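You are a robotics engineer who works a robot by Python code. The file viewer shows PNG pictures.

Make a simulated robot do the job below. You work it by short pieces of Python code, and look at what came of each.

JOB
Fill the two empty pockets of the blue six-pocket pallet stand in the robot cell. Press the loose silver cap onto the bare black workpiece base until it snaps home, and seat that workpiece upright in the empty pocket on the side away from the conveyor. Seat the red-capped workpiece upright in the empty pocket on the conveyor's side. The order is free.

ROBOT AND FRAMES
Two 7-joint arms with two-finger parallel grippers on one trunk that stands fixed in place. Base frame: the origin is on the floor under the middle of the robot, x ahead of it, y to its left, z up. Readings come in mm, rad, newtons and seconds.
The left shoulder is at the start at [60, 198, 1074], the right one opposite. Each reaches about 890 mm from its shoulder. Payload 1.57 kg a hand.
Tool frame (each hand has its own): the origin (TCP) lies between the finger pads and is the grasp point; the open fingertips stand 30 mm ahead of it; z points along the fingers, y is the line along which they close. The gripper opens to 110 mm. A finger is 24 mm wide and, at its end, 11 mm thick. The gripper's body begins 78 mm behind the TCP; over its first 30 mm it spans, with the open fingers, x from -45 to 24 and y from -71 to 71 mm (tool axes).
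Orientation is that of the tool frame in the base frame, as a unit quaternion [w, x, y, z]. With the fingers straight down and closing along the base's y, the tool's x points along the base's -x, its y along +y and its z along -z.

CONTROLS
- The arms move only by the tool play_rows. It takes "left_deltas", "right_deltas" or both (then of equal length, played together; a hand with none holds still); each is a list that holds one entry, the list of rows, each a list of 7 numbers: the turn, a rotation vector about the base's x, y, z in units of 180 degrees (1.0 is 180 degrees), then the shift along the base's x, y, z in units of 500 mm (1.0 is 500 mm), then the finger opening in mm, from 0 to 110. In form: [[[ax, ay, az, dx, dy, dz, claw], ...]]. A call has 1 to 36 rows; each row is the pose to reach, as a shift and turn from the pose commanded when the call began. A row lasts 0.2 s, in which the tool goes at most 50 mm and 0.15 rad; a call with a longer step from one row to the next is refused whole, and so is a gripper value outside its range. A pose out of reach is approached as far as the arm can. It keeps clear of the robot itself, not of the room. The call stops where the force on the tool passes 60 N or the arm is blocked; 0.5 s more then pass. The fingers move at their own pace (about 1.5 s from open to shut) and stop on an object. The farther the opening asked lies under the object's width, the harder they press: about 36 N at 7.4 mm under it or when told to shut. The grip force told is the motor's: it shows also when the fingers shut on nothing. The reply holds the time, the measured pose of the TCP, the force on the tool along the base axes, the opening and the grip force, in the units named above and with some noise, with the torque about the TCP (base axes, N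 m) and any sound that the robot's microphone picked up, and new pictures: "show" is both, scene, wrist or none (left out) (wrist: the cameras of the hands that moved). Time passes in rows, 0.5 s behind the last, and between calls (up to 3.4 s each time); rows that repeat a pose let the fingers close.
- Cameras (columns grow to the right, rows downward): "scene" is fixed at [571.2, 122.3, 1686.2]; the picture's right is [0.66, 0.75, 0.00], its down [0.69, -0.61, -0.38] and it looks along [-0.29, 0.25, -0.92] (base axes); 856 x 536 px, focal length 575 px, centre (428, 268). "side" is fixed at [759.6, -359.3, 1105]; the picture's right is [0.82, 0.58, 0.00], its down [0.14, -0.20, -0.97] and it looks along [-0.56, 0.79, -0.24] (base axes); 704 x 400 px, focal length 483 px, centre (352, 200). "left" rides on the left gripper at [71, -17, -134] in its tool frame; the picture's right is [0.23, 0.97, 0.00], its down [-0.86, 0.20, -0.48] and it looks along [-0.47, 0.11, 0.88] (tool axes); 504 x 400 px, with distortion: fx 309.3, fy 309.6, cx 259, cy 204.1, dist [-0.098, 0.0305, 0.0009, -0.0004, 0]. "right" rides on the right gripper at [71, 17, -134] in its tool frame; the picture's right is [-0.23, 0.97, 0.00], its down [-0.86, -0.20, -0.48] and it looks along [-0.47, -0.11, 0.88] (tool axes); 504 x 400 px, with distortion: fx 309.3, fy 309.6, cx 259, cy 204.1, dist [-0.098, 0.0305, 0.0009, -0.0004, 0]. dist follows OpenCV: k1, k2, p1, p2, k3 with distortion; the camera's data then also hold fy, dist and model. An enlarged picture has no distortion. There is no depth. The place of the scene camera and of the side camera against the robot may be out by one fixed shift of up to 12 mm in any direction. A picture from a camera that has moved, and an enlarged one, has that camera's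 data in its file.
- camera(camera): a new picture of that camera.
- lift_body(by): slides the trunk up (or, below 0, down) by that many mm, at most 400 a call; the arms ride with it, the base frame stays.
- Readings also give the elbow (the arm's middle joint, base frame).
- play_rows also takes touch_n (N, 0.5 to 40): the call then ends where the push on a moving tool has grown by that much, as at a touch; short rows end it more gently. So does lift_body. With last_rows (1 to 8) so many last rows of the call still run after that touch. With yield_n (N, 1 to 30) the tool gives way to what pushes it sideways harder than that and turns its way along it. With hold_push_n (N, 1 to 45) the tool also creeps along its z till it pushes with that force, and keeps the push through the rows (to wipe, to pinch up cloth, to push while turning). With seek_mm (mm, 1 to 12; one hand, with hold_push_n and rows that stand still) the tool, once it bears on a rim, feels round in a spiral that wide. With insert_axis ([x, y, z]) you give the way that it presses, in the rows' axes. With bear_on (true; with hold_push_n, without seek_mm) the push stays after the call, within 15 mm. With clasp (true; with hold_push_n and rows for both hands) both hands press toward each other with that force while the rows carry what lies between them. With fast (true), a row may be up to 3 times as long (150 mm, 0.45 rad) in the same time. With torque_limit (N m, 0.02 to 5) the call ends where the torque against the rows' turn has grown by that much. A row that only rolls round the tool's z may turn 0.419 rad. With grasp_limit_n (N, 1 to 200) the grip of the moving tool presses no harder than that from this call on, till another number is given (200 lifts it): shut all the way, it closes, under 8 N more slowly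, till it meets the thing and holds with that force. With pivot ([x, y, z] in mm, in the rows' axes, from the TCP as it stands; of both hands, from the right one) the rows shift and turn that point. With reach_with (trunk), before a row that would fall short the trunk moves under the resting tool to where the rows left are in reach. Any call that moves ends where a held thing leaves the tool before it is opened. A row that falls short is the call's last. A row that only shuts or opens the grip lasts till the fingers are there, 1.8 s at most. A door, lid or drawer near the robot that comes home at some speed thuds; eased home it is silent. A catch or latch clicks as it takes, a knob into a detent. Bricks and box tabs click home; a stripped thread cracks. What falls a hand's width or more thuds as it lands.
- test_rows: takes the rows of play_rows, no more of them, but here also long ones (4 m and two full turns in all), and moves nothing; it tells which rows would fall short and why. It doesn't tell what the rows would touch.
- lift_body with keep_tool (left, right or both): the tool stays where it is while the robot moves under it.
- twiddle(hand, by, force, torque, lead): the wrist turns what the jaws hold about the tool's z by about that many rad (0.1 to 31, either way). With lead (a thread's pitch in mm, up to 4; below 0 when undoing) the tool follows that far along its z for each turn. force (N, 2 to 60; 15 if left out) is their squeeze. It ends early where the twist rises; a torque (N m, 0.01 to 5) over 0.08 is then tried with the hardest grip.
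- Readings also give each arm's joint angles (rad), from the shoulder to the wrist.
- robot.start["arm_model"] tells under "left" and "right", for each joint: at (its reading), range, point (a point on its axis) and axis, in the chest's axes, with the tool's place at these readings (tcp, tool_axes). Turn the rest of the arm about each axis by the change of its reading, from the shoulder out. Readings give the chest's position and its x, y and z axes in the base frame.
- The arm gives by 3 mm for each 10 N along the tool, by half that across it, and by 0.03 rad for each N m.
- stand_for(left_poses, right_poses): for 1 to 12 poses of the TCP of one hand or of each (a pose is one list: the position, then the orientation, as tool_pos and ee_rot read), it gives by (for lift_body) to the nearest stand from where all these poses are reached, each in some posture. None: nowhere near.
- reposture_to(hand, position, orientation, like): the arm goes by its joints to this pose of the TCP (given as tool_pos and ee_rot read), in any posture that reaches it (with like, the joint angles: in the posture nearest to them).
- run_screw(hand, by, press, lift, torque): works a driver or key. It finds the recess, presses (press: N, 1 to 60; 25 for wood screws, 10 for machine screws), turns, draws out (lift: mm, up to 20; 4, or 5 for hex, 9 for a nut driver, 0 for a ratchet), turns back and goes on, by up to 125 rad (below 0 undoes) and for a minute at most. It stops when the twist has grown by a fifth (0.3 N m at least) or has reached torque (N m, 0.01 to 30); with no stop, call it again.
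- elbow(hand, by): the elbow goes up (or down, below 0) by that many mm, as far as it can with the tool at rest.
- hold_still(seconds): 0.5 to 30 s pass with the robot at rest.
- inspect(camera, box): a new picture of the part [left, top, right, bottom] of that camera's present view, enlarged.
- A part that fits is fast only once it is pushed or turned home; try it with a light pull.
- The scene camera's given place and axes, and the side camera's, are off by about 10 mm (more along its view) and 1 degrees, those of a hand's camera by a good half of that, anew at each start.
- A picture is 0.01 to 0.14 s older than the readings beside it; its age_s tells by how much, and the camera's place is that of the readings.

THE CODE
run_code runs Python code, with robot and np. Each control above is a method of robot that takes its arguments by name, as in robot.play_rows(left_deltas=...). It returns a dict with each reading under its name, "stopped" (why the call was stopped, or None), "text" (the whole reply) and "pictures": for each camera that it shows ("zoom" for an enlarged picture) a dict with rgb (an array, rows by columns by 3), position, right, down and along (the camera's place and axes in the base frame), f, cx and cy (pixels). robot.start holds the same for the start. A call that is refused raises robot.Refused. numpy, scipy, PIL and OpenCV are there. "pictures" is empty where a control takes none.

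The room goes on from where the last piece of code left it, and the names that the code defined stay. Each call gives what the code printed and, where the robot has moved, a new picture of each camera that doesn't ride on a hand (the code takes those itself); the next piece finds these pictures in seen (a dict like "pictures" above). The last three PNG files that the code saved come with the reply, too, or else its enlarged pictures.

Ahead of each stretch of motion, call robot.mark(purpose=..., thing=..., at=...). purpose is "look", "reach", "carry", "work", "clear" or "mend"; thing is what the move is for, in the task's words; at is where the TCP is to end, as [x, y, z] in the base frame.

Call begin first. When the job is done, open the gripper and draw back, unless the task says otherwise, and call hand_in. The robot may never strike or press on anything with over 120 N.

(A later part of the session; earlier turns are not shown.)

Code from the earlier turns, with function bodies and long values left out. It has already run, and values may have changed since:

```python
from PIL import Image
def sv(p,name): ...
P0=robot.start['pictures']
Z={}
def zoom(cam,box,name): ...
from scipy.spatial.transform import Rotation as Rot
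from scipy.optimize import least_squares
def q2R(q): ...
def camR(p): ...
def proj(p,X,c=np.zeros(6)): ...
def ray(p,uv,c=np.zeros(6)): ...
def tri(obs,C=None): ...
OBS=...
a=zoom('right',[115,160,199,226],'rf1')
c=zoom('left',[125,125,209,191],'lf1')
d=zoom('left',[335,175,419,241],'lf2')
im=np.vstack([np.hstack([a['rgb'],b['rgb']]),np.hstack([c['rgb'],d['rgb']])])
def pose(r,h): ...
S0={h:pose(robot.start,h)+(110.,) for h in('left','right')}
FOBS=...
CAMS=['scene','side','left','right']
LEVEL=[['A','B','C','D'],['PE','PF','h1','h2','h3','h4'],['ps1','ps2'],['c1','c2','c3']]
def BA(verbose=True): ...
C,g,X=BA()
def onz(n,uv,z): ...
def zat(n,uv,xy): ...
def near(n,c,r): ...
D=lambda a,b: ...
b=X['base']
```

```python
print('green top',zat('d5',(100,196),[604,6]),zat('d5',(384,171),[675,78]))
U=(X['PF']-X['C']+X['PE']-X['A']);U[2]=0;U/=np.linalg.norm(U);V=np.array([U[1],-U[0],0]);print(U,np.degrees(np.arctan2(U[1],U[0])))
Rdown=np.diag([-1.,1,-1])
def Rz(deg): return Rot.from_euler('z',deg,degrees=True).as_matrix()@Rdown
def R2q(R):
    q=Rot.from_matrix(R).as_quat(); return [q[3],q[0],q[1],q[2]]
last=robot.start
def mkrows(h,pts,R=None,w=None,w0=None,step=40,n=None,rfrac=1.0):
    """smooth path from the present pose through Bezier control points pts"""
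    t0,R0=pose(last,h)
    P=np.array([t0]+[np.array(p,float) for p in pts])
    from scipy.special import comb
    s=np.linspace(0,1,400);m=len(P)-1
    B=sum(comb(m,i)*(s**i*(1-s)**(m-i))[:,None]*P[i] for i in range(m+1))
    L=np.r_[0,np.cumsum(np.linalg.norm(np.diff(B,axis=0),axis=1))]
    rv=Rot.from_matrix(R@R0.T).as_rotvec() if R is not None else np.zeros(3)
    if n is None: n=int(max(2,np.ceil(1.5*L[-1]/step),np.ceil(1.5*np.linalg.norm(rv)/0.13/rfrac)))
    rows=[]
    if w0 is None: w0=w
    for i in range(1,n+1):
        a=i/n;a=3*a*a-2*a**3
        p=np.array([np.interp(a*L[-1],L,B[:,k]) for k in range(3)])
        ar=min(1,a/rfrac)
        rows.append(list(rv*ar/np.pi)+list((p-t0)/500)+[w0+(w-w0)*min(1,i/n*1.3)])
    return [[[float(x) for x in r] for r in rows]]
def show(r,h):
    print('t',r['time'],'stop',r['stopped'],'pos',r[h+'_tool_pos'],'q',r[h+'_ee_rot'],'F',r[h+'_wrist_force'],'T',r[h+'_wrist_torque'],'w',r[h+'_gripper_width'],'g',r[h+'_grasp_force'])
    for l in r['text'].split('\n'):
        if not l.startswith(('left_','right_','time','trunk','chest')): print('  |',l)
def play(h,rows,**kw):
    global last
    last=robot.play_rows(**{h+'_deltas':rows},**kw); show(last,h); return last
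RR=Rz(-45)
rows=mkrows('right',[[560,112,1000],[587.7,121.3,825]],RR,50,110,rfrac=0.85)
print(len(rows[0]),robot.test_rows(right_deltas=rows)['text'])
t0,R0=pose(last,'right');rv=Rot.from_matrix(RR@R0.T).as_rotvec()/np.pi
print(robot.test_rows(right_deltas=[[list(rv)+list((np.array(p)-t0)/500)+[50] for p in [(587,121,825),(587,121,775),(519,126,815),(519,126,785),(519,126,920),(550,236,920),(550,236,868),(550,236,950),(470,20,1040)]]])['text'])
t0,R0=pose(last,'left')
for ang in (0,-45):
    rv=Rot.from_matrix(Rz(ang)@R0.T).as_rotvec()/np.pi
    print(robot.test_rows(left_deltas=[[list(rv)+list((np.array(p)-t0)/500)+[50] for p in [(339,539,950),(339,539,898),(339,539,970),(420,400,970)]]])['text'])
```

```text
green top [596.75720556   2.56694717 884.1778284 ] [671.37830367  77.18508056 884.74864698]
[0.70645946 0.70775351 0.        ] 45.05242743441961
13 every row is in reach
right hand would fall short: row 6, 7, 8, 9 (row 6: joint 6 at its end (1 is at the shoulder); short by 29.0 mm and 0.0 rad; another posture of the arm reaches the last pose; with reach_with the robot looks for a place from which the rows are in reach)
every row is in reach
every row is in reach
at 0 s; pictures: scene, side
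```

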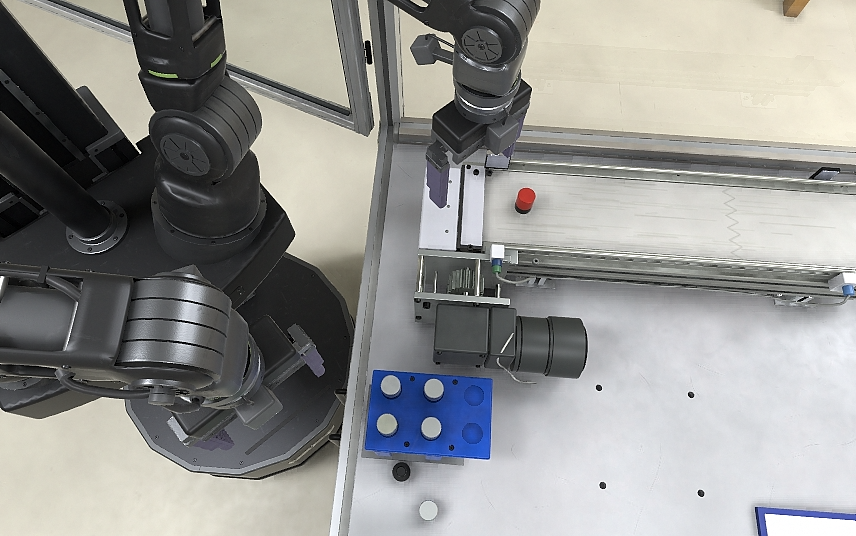

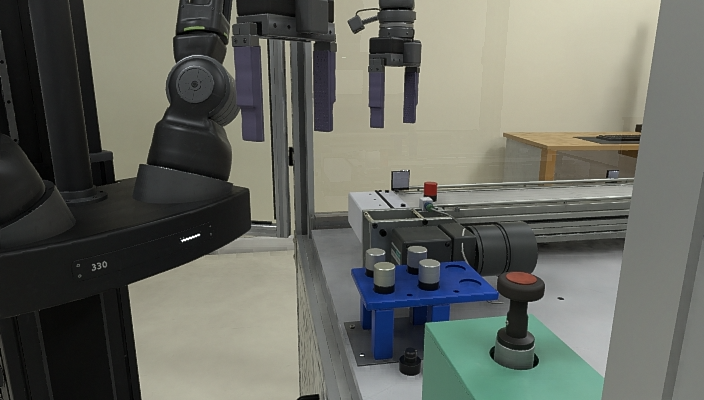

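```python
t0,R0=pose(last,'left')
path=[(339,539,950),(339,539,890),(339,539,970),(420,400,980),(512,274,930),(512,274,870),(512,274,930),(588,121,930),(588,121,775),(588,121,815),(519,126,815),(519,126,785),(519,126,920),(550,236,920),(550,236,868),(550,236,950),(400,350,1040)]
rv=Rot.from_matrix(Rz(-45)@R0.T).as_rotvec()/np.pi
LR=[list(rv)+list((np.array(p)-t0)/500)+[50] for p in path]
print(robot.test_rows(left_deltas=[LR]))
print(robot.test_rows(left_deltas=[LR],right_deltas=[[[0,0,0,0,-0.4,0,110]]*len(LR)]))
print(robot.stand_for(right_poses=[[550,236,920]+R2q(RR),[550,236,870]+R2q(RR)]))
AM=robot.start['arm_model']
def FK(h,q,chest=np.array([1.4,1.4,1074.])):
    m=AM[h];T=np.eye(4);pts=[]
    for i in range(7):
        p=np.array(m['point'][i]);R=Rot.from_rotvec(np.array(m['axis'][i])*(q[i]-m['at'][i])).as_matrix()
        pts.append(T[:3,:3]@p+T[:3,3]+chest)
        M=np.eye(4);M[:3,:3]=R;M[:3,3]=p-R@p;T=T@M
    return T[:3,:3]@np.array(m['tcp'])+T[:3,3]+chest,T[:3,:3]@np.array(m['tool_axes']).T,np.array(pts)
def IK(h,p,R,q0):
    lo,hi=np.array(AM[h]['range']).T
    def f(q):
        t,Rr,_=FK(h,q);return np.r_[t-p,300*Rot.from_matrix(Rr@R.T).as_rotvec(),0.5*(q-q0)]
    s=least_squares(f,np.clip(q0,lo+1e-4,hi-1e-4),bounds=(lo,hi));return s.x,np.linalg.norm(s.fun[:6])
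q=np.array(AM['left']['at'])
for p in path:
    q,e=IK('left',np.array(p),Rz(-45),q);pts=FK('left',q)[2]
    seg=np.linspace(pts[4],pts[5],30)
    box=lambda P:np.linalg.norm(np.maximum(0,np.maximum(np.array([295,-15,1034])-P,P-np.array([431,135,1330]))),axis=1).min()
    print(p,q.round(2),round(e,1),pts[3].round(),pts[4].round(),round(box(seg)))
```

```text
{'stopped': None, 'text': 'every row is in reach', 'every row is in reach': '', 'pictures': {}}
{'stopped': None, 'text': 'every row is in reach', 'every row is in reach': '', 'pictures': {}}
{'stopped': None, 'text': 'by: None', 'by': None, 'pictures': {}}
(339, 539, 950) [ 0.75  0.1  -0.03  1.81 -0.29  1.01 -1.45] 0.0 [ 108.  346. 1343.] [ 187.  421. 1315.] 305
(339, 539, 890) [ 0.78  0.2  -0.05  1.86 -0.3   0.85 -1.44] 0.0 [ 127.  364. 1328.] [ 203.  435. 1283.] 314
(339, 539, 970) [ 0.75  0.07 -0.03  1.78 -0.28  1.06 -1.45] 0.0 [ 102.  341. 1347.] [ 183.  417. 1325.] 303
(420, 400, 980) [ 0.51  0.09  0.15  1.88 -0.39  1.08 -0.98] 0.0 [ 117.  327. 1351.] [ 223.  361. 1330.] 236
(512, 274, 930) [ 0.24  0.4   0.19  1.75 -0.5   1.03 -0.58] 0.0 [ 211.  319. 1318.] [ 320.  314. 1290.] 153
(512, 274, 870) [ 0.25  0.5   0.15  1.79 -0.55  0.89 -0.55] 0.0 [ 235.  322. 1299.] [ 340.  316. 1256.] 154
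(512, 274, 930) [ 0.24  0.4   0.19  1.75 -0.5   1.03 -0.58] 0.0 [ 211.  318. 1318.] [ 320.  313. 1290.] 153
(588, 121, 930) [-0.06  0.74  0.21  1.38 -0.52  1.17 -0.32] 0.0 [ 293.  248. 1274.] [ 400.  215. 1261.] 57
(588, 121, 775) [-0.01  0.99  0.13  1.41 -0.61  0.88 -0.27] 0.0 [ 337.  239. 1209.] [ 435.  207. 1164.] 65
(588, 121, 815) [-0.03  0.91  0.15  1.43 -0.58  0.94 -0.28] 0.0 [ 325.  242. 1230.] [ 426.  210. 1192.] 63
(519, 126, 815) [-0.04  0.73  0.12  1.77 -0.62  0.8  -0.18] 0.0 [ 293.  256. 1271.] [ 385.  219. 1217.] 43
(519, 126, 785) [-0.03  0.8   0.1   1.76 -0.65  0.74 -0.16] 0.0 [ 306.  252. 1256.] [ 394.  215. 1197.] 44
(519, 126, 920) [-0.06  0.55  0.19  1.73 -0.52  1.02 -0.25] 0.0 [ 250.  265. 1311.] [ 352.  225. 1282.] 37
(550, 236, 920) [ 0.13  0.54  0.15  1.61 -0.5   1.06 -0.52] 0.0 [ 249.  300. 1299.] [ 358.  288. 1274.] 129
(550, 236, 868) [ 0.14  0.62  0.13  1.64 -0.53  0.95 -0.5 ] 0.0 [ 267.  301. 1282.] [ 373.  289. 1244.] 131
(550, 236, 950) [ 0.12  0.5   0.17  1.58 -0.48  1.13 -0.53] 0.0 [ 239.  299. 1307.] [ 351.  287. 1290.] 128
(400, 350, 1040) [ 0.23 -0.07  0.02  1.93 -0.36  1.23 -0.88] 0.0 [  76.  307. 1365.] [ 187.  330. 1360.] 205
at 0 s; pictures: scene, side
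```

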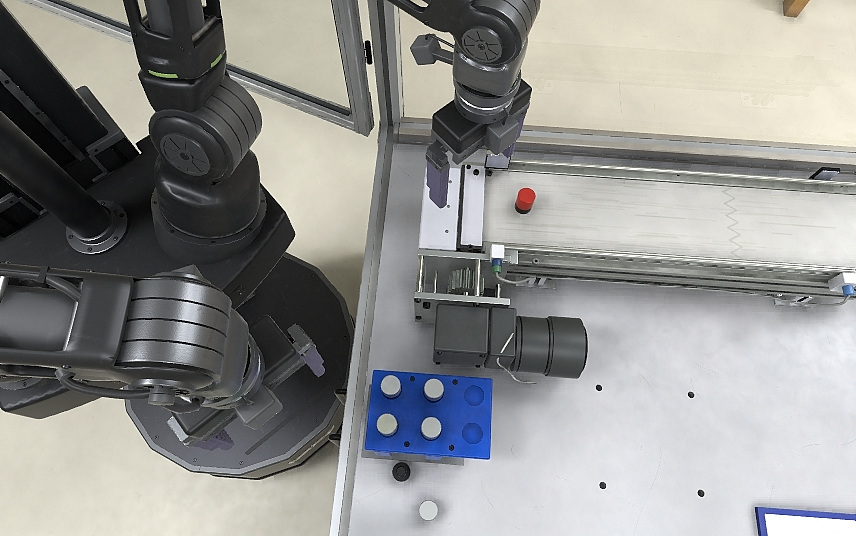

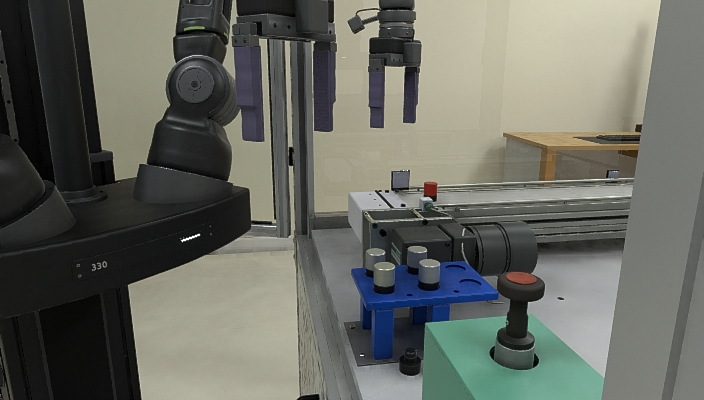

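```python
for uv in [(385,135),(600,135)]:
    p=onz('0scene',uv,745);print(p.round(),p@U,p@V)
RR=Rz(-45)
rows=mkrows('left',[[335,530,1020],[339.2,538.7,940]],RR,50,110,rfrac=1)
assert onz('0scene',(600,135),745)@V<-280
robot.mark(purpose='reach',thing='red-capped workpiece',at=[339.2,538.7,895])
r=play('left',rows,show='wrist')
def keep(r,name,cam='left'):
    p=r['pictures'][cam];p['cam']=cam;Z[name]=p
    Image.fromarray(p['rgb']).resize((1008,800),Image.LANCZOS).save(name+'.png')
keep(robot.camera(camera='left'),'w1')
zoom('side',[385,130,495,205],'d6')
```

```text
[ 21. 498. 745.] 367.12300494234927 -336.5867147392954
[293. 819. 745.] 786.9452628344111 -371.12172569624664
t 3.1 stop None pos [337.4, 535.9, 940.7] q [-0.001, 0.382, 0.924, 0.001] F [0.0, -0.5, 0.6] T [-0.01, -0.04, 0.0] w 50.3 g 0.1
  | left joints allow a turn about the tool's z of: [1.571, -4.538]
d6 (400, 704, 3) 2577.9 -117.3 373.3
at 3 s; pictures: scene, side, w1.png, d6.png
```

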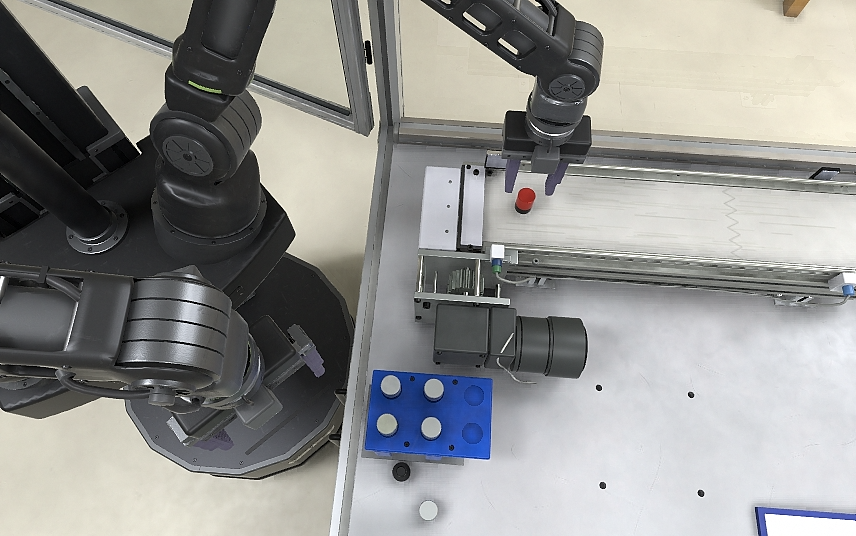

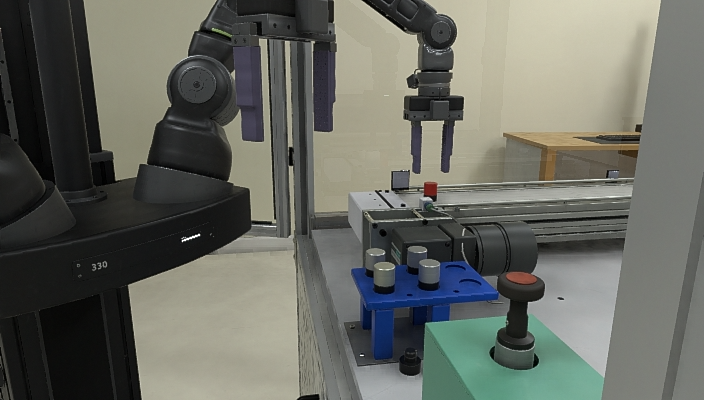

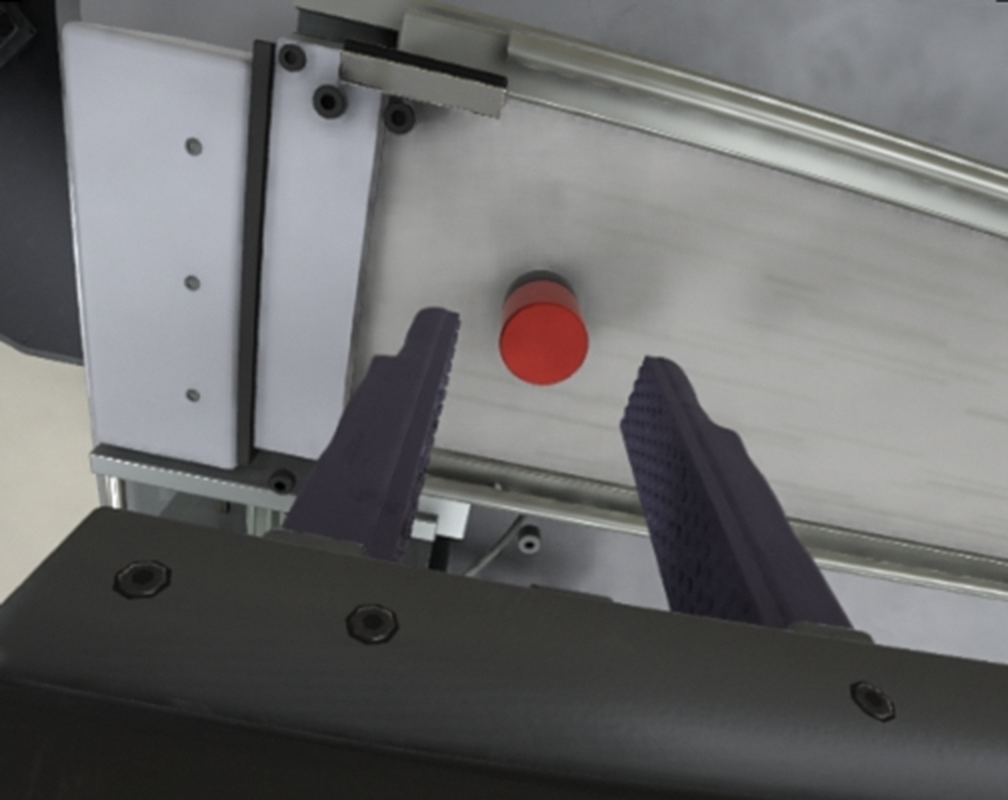

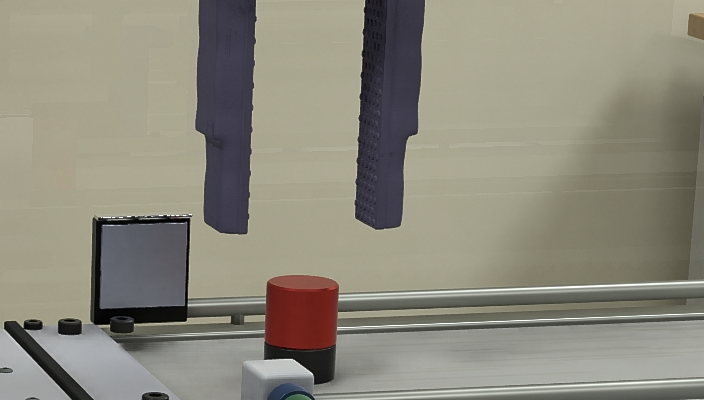

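```python
S1=pose(last,'left')+(last['left_gripper_width'],)
for k,uv in {'red':(544,342.5),'c1':(193.5,146.5),'c2':(192.5,283),'c3':(193,395),'c4':(291,57),'c5':(328,101.5),'c6':(398.5,118),'c7':(280,483)}.items():
    print(k,(proj(Z['w1'],X[k],C['left'])*2-uv).round(1)); OBS[k]['w1']=tuple(np.array(uv)/2)
FOBS+=[('w1',S1,1,-1,(459/2,312/2)),('w1',S1,1,1,(645/2,355/2)),('w1',S1,-1,1,(620/2,426/2)),('d6',S1,-1,-1,(247,234)),('d6',S1,-1,1,(377,229.5)),('d6',S1,1,1,(356,220))]
C,g,X=BA()
print(last['text'])
t,R=pose(last,'left');print((Z['w1']['position']-t)@R,(Z['0left']['position']-S0['left'][0])@S0['left'][1])
zoom('scene',[470,150,600,230],'s5')
```

```text
red [ 7.8 -3.2]
c1 [ 8.  -3.7]
c2 [ 7.2 -3.7]
c3 [ 7.  -3.7]
c4 [ 8.7 -3.8]
c5 [ 8.4 -3.7]
c6 [ 7.7 -4.4]
c7 [ 7.2 -2.4]
A [424.6 187.1 861.3] {'s1': [-0.5, 0.0], 'd1': [0.3, 0.5], 'r1': [-0.1, 0.0], 'l1': [0.4, -0.1]}
B [468.2 230.7 861.2] {'s1': [-0.6, -0.3], 'd1': [0.7, 0.2]}
C [462.9 149.1 861.2] {'s1': [0.2, -0.2], 'd1': [0.8, -0.9], 'l1': [0.1, -0.1], 'rf2': [-1.4, -0.3]}
D [506.4 192.6 861.1] {'s1': [-0.8, -0.1], 'd1': [0.8, -0.7]}
PE [510.5 273.1 827.9] {'s1': [-0.2, -0.3], 'd1': [0.3, 0.5]}
PF [548.6 234.9 827.8] {'s1': [-0.2, 0.0], 'd1': [0.2, -0.3]}
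h1 [432.3 220.1 827.8] {'s1': [0.4, 0.4], 'r1': [0.2, -0.3], 'l1': [-0.2, -0.2]}
h2 [477.2 265.3 827.8] {'s1': [-0.3, 0.3], 'r1': [0.4, -0.0]}
h3 [498.5 154.  827.8] {'s1': [0.6, -0.3], 'd1': [-0.1, 0.1], 'r1': [-0.3, 0.4], 'l1': [-0.2, -0.3]}
h4 [543.6 199.  827.8] {'s1': [-0.3, -0.0], 'd1': [0.3, -0.2]}
ps1 [399.7 164.7 747.7] {'r1': [0.4, 0.3], 'l1': [0.1, 0.3], 'd2': [-0.9, 0.1]}
ps2 [452.9 112.  747.8] {'r1': [-0.1, -0.1], 'd2': [0.1, 0.1]}
base [517.1 124.9 769. ] {'d2': [-0.6, -0.1], 's2': [0.5, 0.2]}
cap [585.2 120.5 765.2] {'r1': [-0.1, 0.0], 's2': [0.0, -0.0]}
red [338.2 536.8 889.3] {'z3': [-0.5, -1.1], 'z4': [-0.2, 0.5], 'l2': [-0.7, 0.1], 'lf2': [-0.2, 1.1], 'w1': [0.5, -0.3]}
c1 [230.6 472.7 863.7] {'z3': [-0.0, 0.4], 'l2': [-0.2, -0.2], 'w1': [0.4, -0.4]}
c2 [263.  440.3 863.7] {'z3': [-0.1, -0.4], 'l2': [-0.6, 0.2], 'w1': [0.3, -0.3]}
c3 [294.5 408.7 863.6] {'z3': [0.3, -0.5], 'l2': [-1.0, 0.1], 'z4': [-0.2, -0.5], 'w1': [0.4, -0.2]}
c4 [228.5 515.4 863.4] {'z3': [0.2, 0.8], 'l2': [-0.0, -0.5], 'z4': [0.0, -0.5], 'w1': [0.2, -0.2]}
c5 [244.8 517.5 865.5] {'z3': [-0.0, 0.8], 'l2': [-0.0, -0.8], 'z4': [0.6, -0.6], 'w1': [0.2, -0.2]}
c6 [260.2 532.7 865.6] {'z3': [0.5, 0.2], 'l2': [-0.4, 0.1], 'z4': [-0.3, -0.2], 'w1': [-0.1, -0.5]}
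c7 [340.7 415.7 870.1] {'z3': [-0.4, -0.0], 'l2': [0.0, 0.4], 'z4': [-0.8, -0.1], 'w1': [0.9, 0.1]}
rf1 [1. 3.];rf1 [ 0.9 -0.7];rf2 [-1.5  0.1];rf2 [ 2.8 -1.6];lf1 [0.1 4.9];lf1 [-8.3 12.9];lf2 [2.4 4.2];lf2 [2.8 0.9];d4 [-1.2  1.5];d4 [-3.6  0.7];d4 [-1.1  0.3];d3 [1.4 1.4];d3 [0.5 0.4];d3 [1.5 0.2];s4 [ 2.9 -0.5];s4 [ 0.3 -2.9];s3 [-1.5  0.9];s3 [1.9 2. ];w1 [ 0.1 -0.2];w1 [ 0.1 -1.1];w1 [ 0.3 -0.8];d6 [0.  0.9];d6 [-1.   0.9];d6 [-0.8 -0.6];
scene [-0.03 -0.06 -0.66] [3.9 8.6 0.5]
side [0.09 0.21 0.02] [ 6.  7. -6.]
left [ 1.2  -0.69 -0.12] [-4.2  0.8  7.4]
right [-0.04 -0.13 -0.11] [1.1 2.  4.4]
[11.46307046 55.68843011 29.01311599] 33.49577228860609
sd {'PE': [0.6, 0.5, 1.6], 'PF': [0.7, 0.5, 1.6], 'base': [0.9, 0.6, 1.7], 'cap': [1.0, 0.6, 2.4], 'red': [0.3, 0.4, 1.5]}
time: 3.1
left_tool_pos: [337.4, 535.9, 940.7]
left_ee_rot: [-0.001, 0.382, 0.924, 0.001]
left_wrist_force: [0.0, -0.5, 0.6]
left_wrist_torque: [-0.01, -0.04, 0.0]
left_gripper_width: 50.3
left_grasp_force: 0.1
left_joint angles: [0.634, 0.099, -0.164, 1.831, -0.279, 0.972, -1.449]
left_elbow: [111.4, 342.2, 1344.3]
right_tool_pos: [386.0, 59.9, 1064.0]
right_ee_rot: [-0.001, -0.002, 1.0, -0.001]
right_wrist_force: [-0.5, 0.2, -0.3]
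right_wrist_torque: [-0.01, 0.01, 0.0]
right_gripper_width: 109.9
right_grasp_force: 0.1
right_joint angles: [-0.859, 0.393, -0.096, 1.71, -0.222, 1.295, 0.852]
right_elbow: [161.7, -187.0, 1367.3]
left joints allow a turn about the tool's z of: [1.571, -4.538]
trunk travel left (down, up): [-522.0, 68.0]
chest position: [1.6, 1.7, 1074.1]
chest axes: [[1.0, 0.0, -0.001], [0.0, 1.0, -0.0013], [0.001, 0.0013, 1.0]]
[  71.50892026  -17.57746188 -133.83275816] [  72.          -18.26616373 -133.06373384]
s5 (536, 856, 3) 3787.8 -276.6 781.6
at 3 s; pictures: s5.png
```

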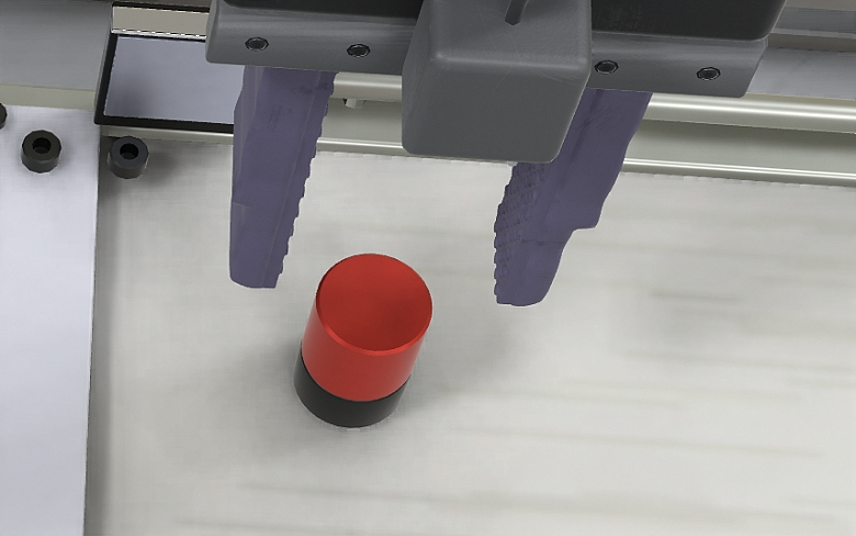

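```python
def rel(h,ds,**kw):
    t0,_=pose(last,h); return mkrows(h,[t0+np.array(d,float) for d in ds],**kw)
rows=rel('left',[[0.6,0.7,-45]],w=38,w0=50,n=4)
rows[0].append(rows[0][-1][:6]+[0])
robot.mark(purpose='reach',thing='red-capped workpiece',at=[338.1,536.7,895.7])
r=play('left',rows)
keep(robot.camera(camera='left'),'w2')
zoom('left',[205,140,335,250],'w2z')
zoom('side',[385,150,495,212],'d7')
```

```text
t 5.2 stop None pos [338.4, 536.4, 895.4] q [0.0, 0.382, 0.924, 0.003] F [0.8, -0.1, 0.2] T [0.01, -0.02, 0.03] w 26.6 g 36.5
  | left joints allow a turn about the tool's z of: [1.571, -5.411]
w2z (396, 504, 3) 1102.7 211.9 230.8
d7 (400, 704, 3) 3093.4 -211.2 321.6
at 5 s; pictures: scene, side, w2.png, w2z.png, d7.png
```

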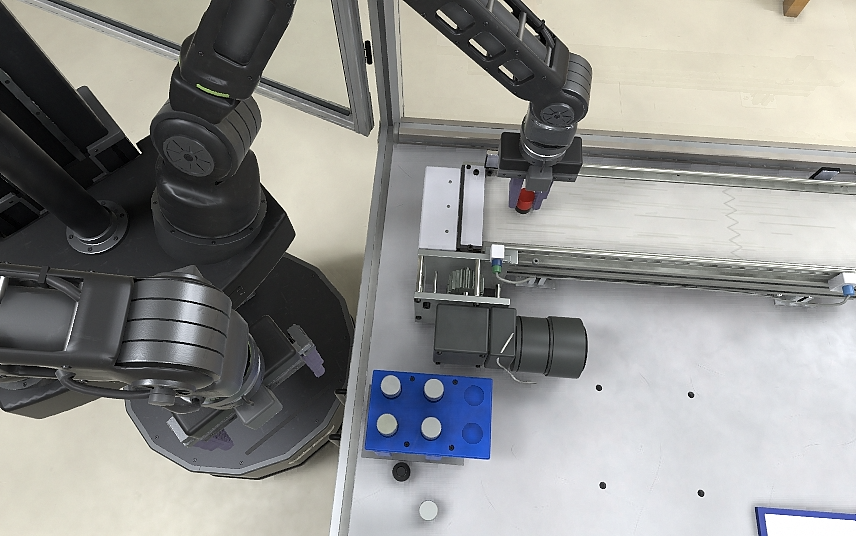

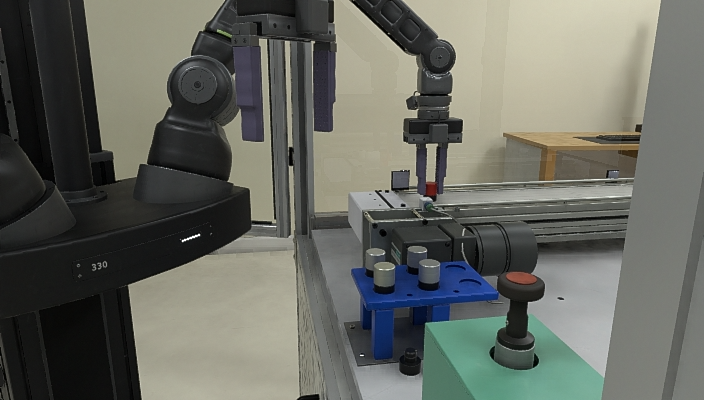

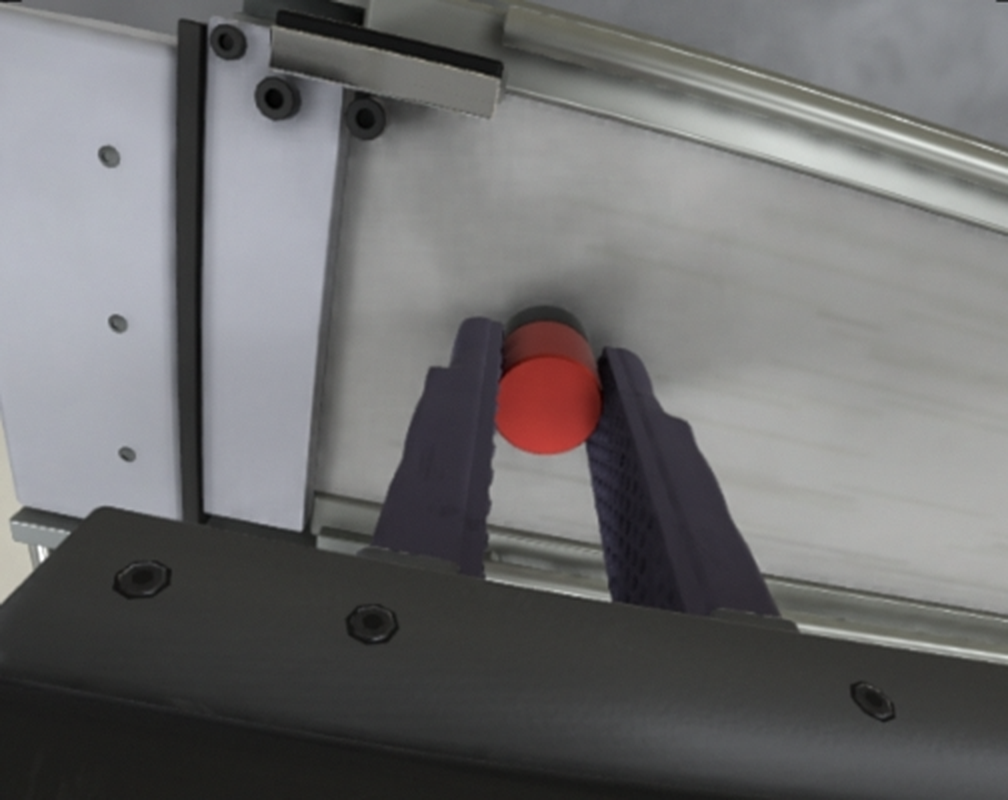

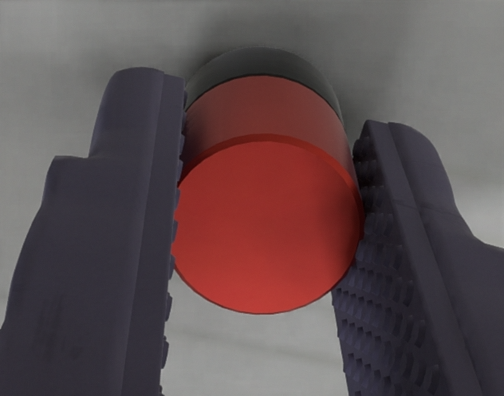

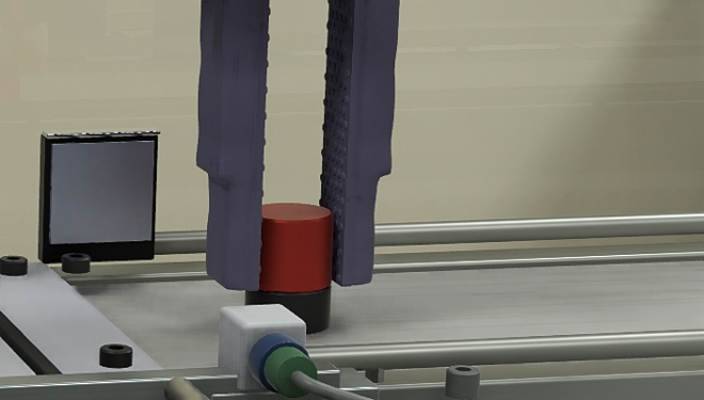

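```python
S2=pose(last,'left')+(last['left_gripper_width'],)
for k,uv in {'c1':(109,156),'c2':(117.5,323.5),'c3':(126.5,454.5),'c4':(227,42),'c5':(275,99),'c6':(365,119)}.items():
    print(k,(proj(Z['w2'],X[k],C['left'])*2-uv).round(1)); OBS[k]['w2']=tuple(np.array(uv)/2)
C,g,X=BA(False);print(X['PE'],X['red'])
tg=np.r_[X['PE'][:2],893]
t0,_=pose(last,'left')
rows=mkrows('left',[t0+[0,0,95],t0+[0,0,130],tg+[0,0,120],tg+[0,0,70],tg],w=0)
print((np.array(rows[0])[:,3:6]*500+t0).round())
robot.mark(purpose='carry',thing='red-capped workpiece',at=[float(tg[0]),float(tg[1]),868])
r=play('left',rows)
S3=pose(last,'left')+(last['left_gripper_width'],)
keep(robot.camera(camera='left'),'w3')
zoom('left',[205,120,335,230],'w3z')
zoom('side',[400,225,520,293],'d8')
```

```text
c1 [-7.1 -3.7]
c2 [-5.9 -3.2]
c3 [-4.6 -2.8]
c4 [-8.8 -4.9]
c5 [-8.4 -4.8]
c6 [-8.5 -4.7]
[511.00077336 273.23338466 828.75597288] [338.59596854 537.24810584 889.626986  ]
[[338. 536. 900.]
 [338. 536. 912.]
 [339. 535. 931.]
 [343. 529. 955.]
 [355. 512. 977.]
 [372. 486. 990.]
 [391. 456. 997.]
 [412. 424. 999.]
 [433. 392. 997.]
 [454. 361. 992.]
 [473. 331. 983.]
 [490. 306. 969.]
 [503. 286. 951.]
 [509. 276. 929.]
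 [511. 274. 910.]
 [511. 273. 897.]
 [511. 273. 893.]]
t 8.9 stop None pos [512.0, 272.6, 891.8] q [0.0, 0.382, 0.924, 0.001] F [0.0, 0.1, -0.2] T [0.01, 0.03, 0.01] w 26.6 g 36.2
  | left joints allow a turn about the tool's z of: [2.618, -4.363]
w3z (396, 504, 3) 1100.1 211.8 302.9
d8 (400, 704, 3) 2835.6 -281.6 -146.1
at 9 s; pictures: scene, side, w3.png, w3z.png, d8.png
```

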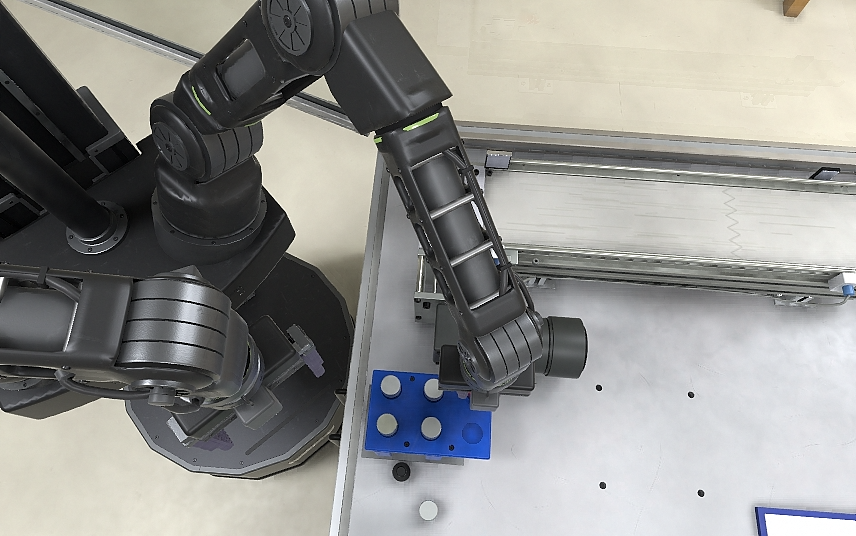

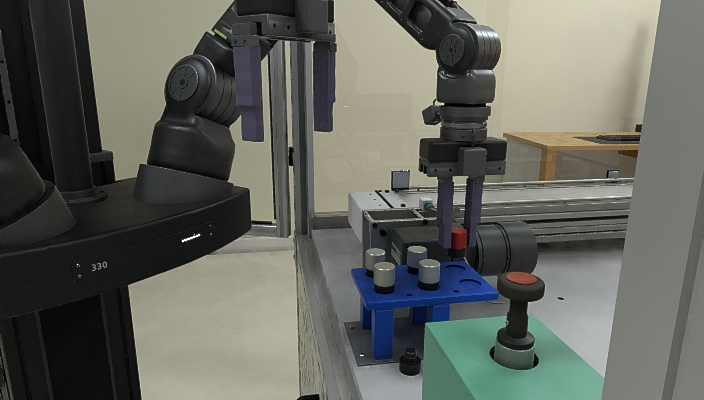

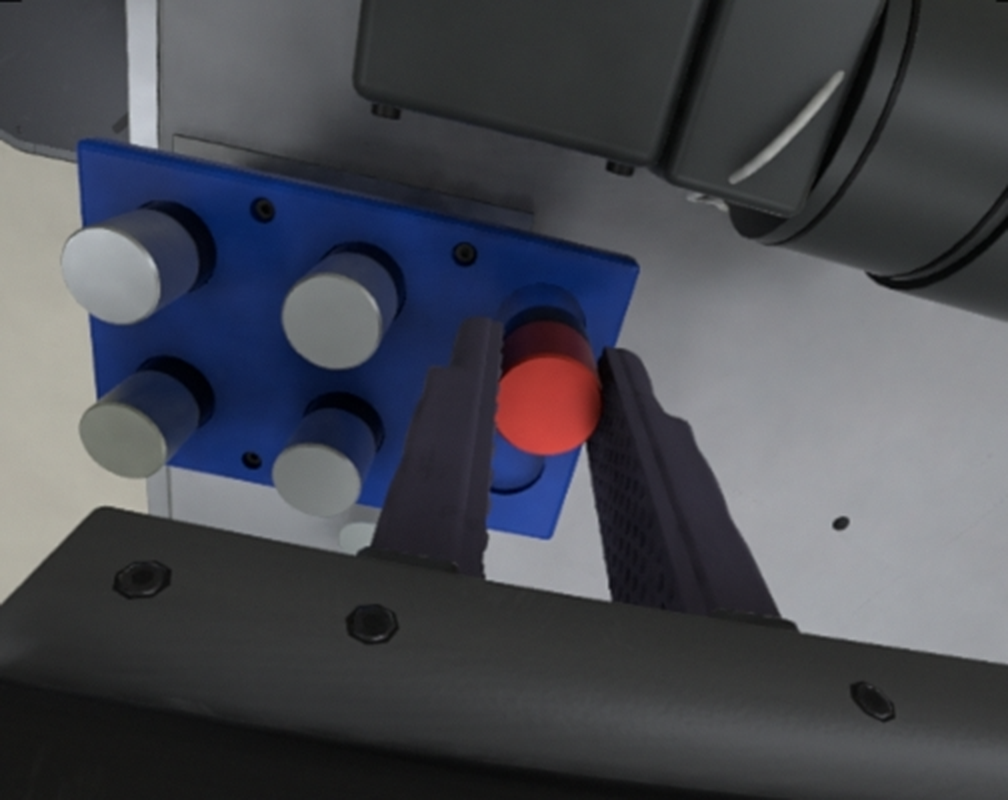

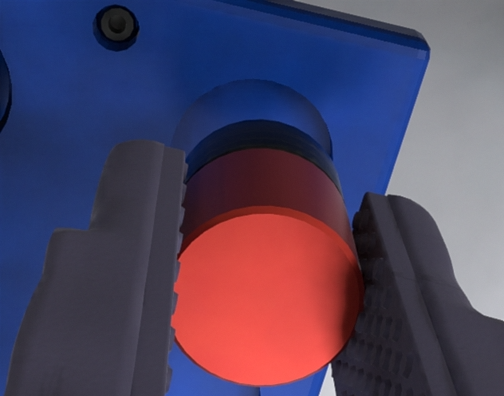

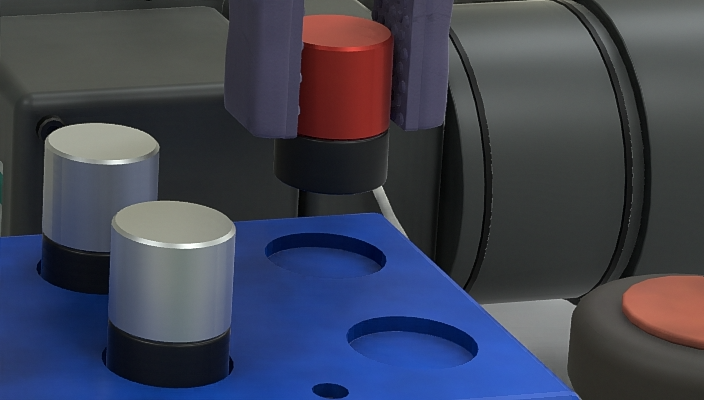

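```python
for n in('w1','w2','w2z','w3','w3z'): print(n,Z[n]['position'],Z[n]['along'],Z[n]['right'])
import cv2
zoom('left',[20,60,250,270],'w3y')
def resect(items,cam,c0=None):
    c0=C[cam] if c0 is None else c0
    def f(c):
        r=list((c-c0)/np.array([.01,.01,.01,3,3,3]))
        for n,P,uv in items:
            p=Z[n]; r+=list((proj(p,P,c)-uv)/np.hypot(0.4,0.15*p['f']/np.linalg.norm(P-p['position'])))
        return r
    s=least_squares(f,c0,x_scale='jac'); print('resid',np.round(s.fun,1)); return s.x
def same(ns,ref):
    for n in ns:
        for k in('position','right','down','along'): Z[n][k]=Z[ref][k]
same(['w3z','w3y'],'w3')
o3={'A':(111.5,275),'B':(332.5,321),'C':(123.5,439.5),'D':(317,479.5),'h1':(263,210),'h2':(464,254),'h3':(251.5,460)}
c3=resect([('w3',X[k],np.array(uv)/2) for k,uv in o3.items()]+[('w3z',X['h2'],(116,27.5))],'left')
def circ(c,r,n=60):
    a=np.linspace(0,2*np.pi,n,endpoint=False); return np.array(c)+np.c_[r*np.cos(a),r*np.sin(a),0*a]
def overlay(n,c,circles,name,k=2,gam=0.6):
    im=(255*(Z[n]['rgb']/255.)**gam).astype(np.uint8); im=cv2.resize(im,None,fx=k,fy=k,interpolation=cv2.INTER_CUBIC)
    for cc,r in circles:
        for uv in proj(Z[n],circ(cc,r),c): cv2.circle(im,(int(round(uv[0]*k)),int(round(uv[1]*k))),1,(255,255,0),-1)
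    Image.fromarray(im).save(name+'.png')
CC=dict(C);CC['left']=c3
H=tri({'w3z':(267,299.5),'d8':(339.5,31.5)},CC);print('held top',H,proj(Z['w3z'],H,c3),proj(Z['d8'],H,C['side']),'PE',X['PE'],'diff',X['PE']-H)
cs=[(X['PE'],15.1),(X['PF'],15.1),(H-[0,0,1],14),(H-[0,0,23.5],14),(H-[0,0,37],14)]
overlay('w3z',c3,cs,'o1');overlay('d8',C['side'],cs,'o2')
```

```text
w1 [ 274.5  573.6 1074.7] [ 0.4058 -0.2493 -0.8793] [0.5277 0.8494 0.0028]
w2 [ 276.6  573.8 1029.5] [ 0.4076 -0.2493 -0.8785] [0.5275 0.8496 0.0036]
w2z [ 276.6  573.8 1029.5] [ 0.4076 -0.2493 -0.8785] [0.5275 0.8496 0.0036]
w3 [ 448.4  310.6 1026.9] [ 0.4072 -0.2512 -0.8782] [5.255e-01 8.508e-01 2.000e-04]
w3z [ 448.4  310.6 1026.9] [ 0.4072 -0.2512 -0.8782] [5.255e-01 8.508e-01 2.000e-04]
w3y (396, 504, 3) 547.2 485.9 272.8
resid [ 0.4  0.6 -0.1 -0.2  0.1 -0.3  0.4 -0.3 -0.4  0.5  0.3  0.8 -0.6  0.3
  0.5 -0.3  0.4  0.1 -0.1 -0.5 -0.2 -0.5]
held top [510.61534545 274.15165389 887.49295068] [266.62910141 299.24246983] [339.74941809  31.43961697] PE [511.00077336 273.23338466 828.75597288] diff [  0.38542791  -0.91826923 -58.7369778 ]
at 9 s; pictures: w3y.png, o1.png, o2.png
```

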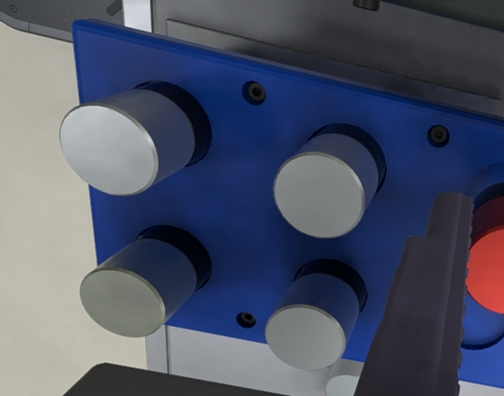

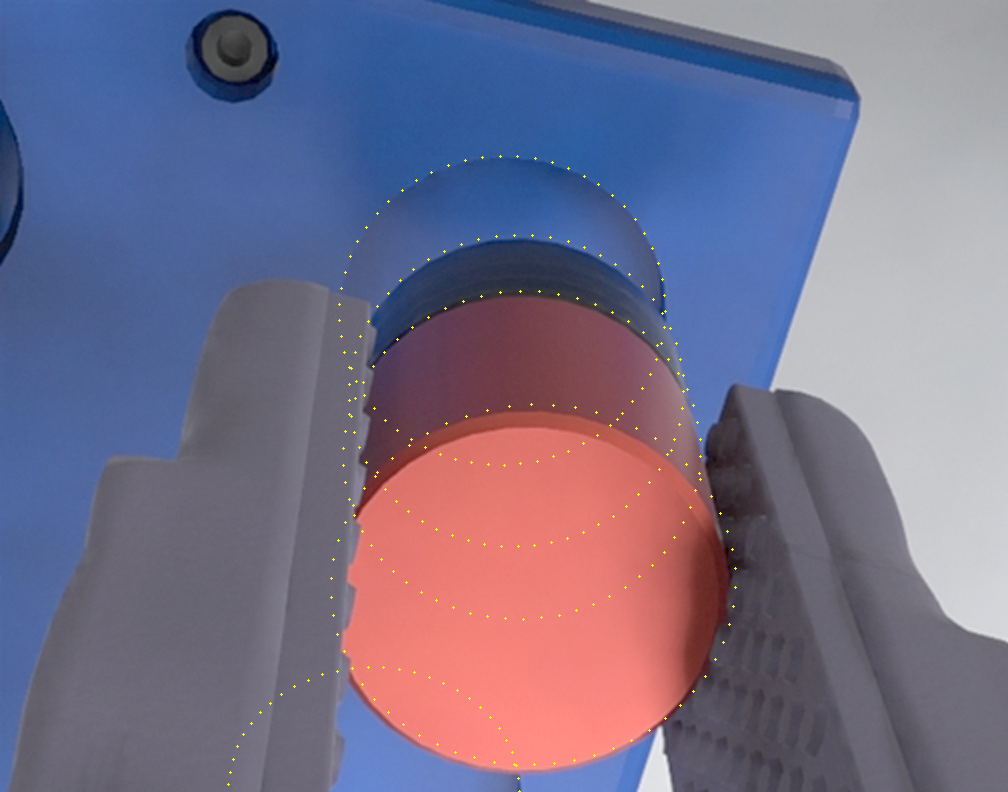

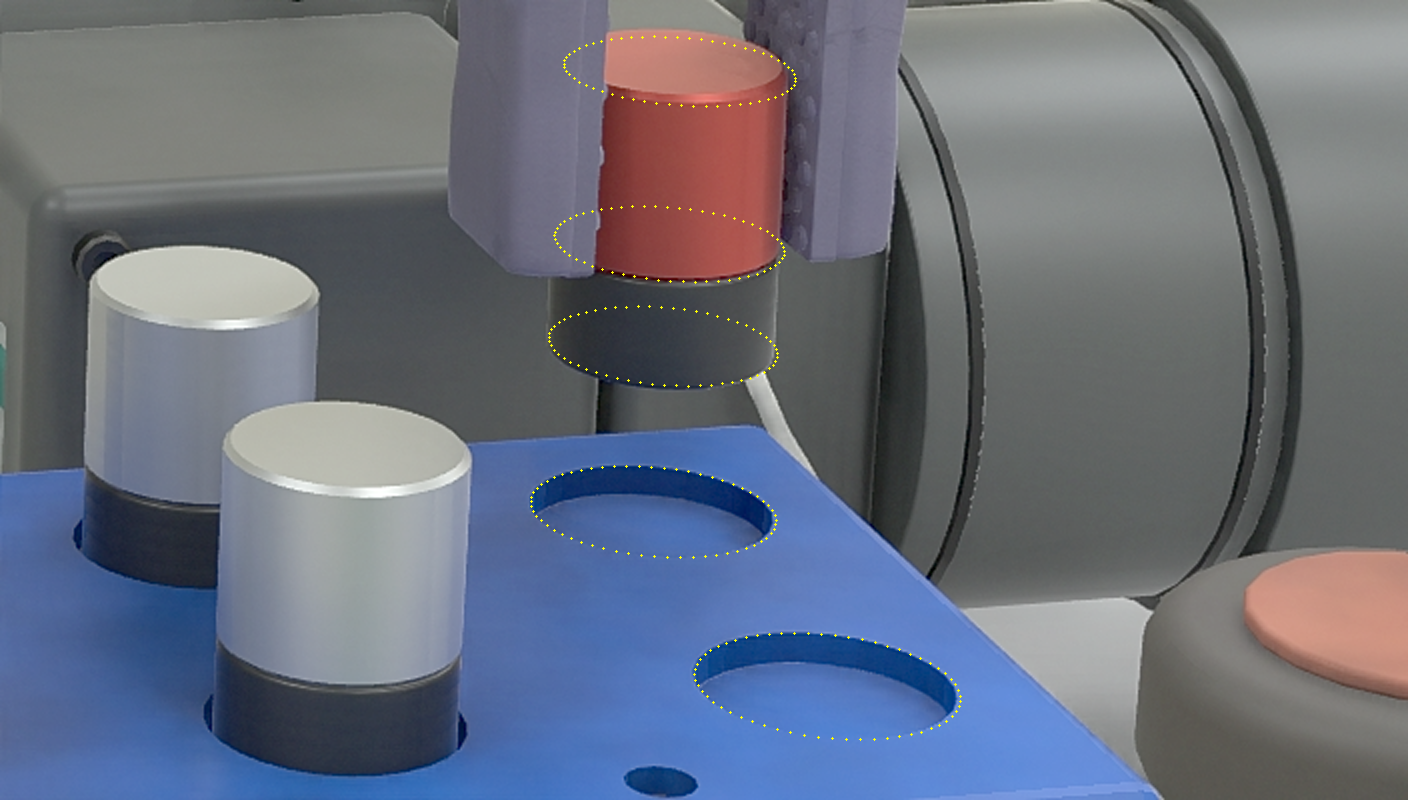

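```python
r=play('left',rel('left',[[0.3,-0.8,-18.5]],w=0,n=3))
keep(robot.camera(camera='left'),'w4')
zoom('left',[205,120,335,230],'w4z')
zoom('side',[400,225,520,293],'d9')
```

```text
t 10.0 stop None pos [511.7, 272.5, 875.2] q [0.0, 0.382, 0.924, 0.001] F [0.5, -0.5, -1.2] T [-0.04, 0.03, 0.01] w 26.6 g 36.3
  | left joints allow a turn about the tool's z of: [2.618, -4.363]
w4z (396, 504, 3) 1100.1 211.8 302.9
d9 (400, 704, 3) 2835.6 -281.6 -146.1
at 10 s; pictures: scene, side, w4.png, w4z.png, d9.png
```

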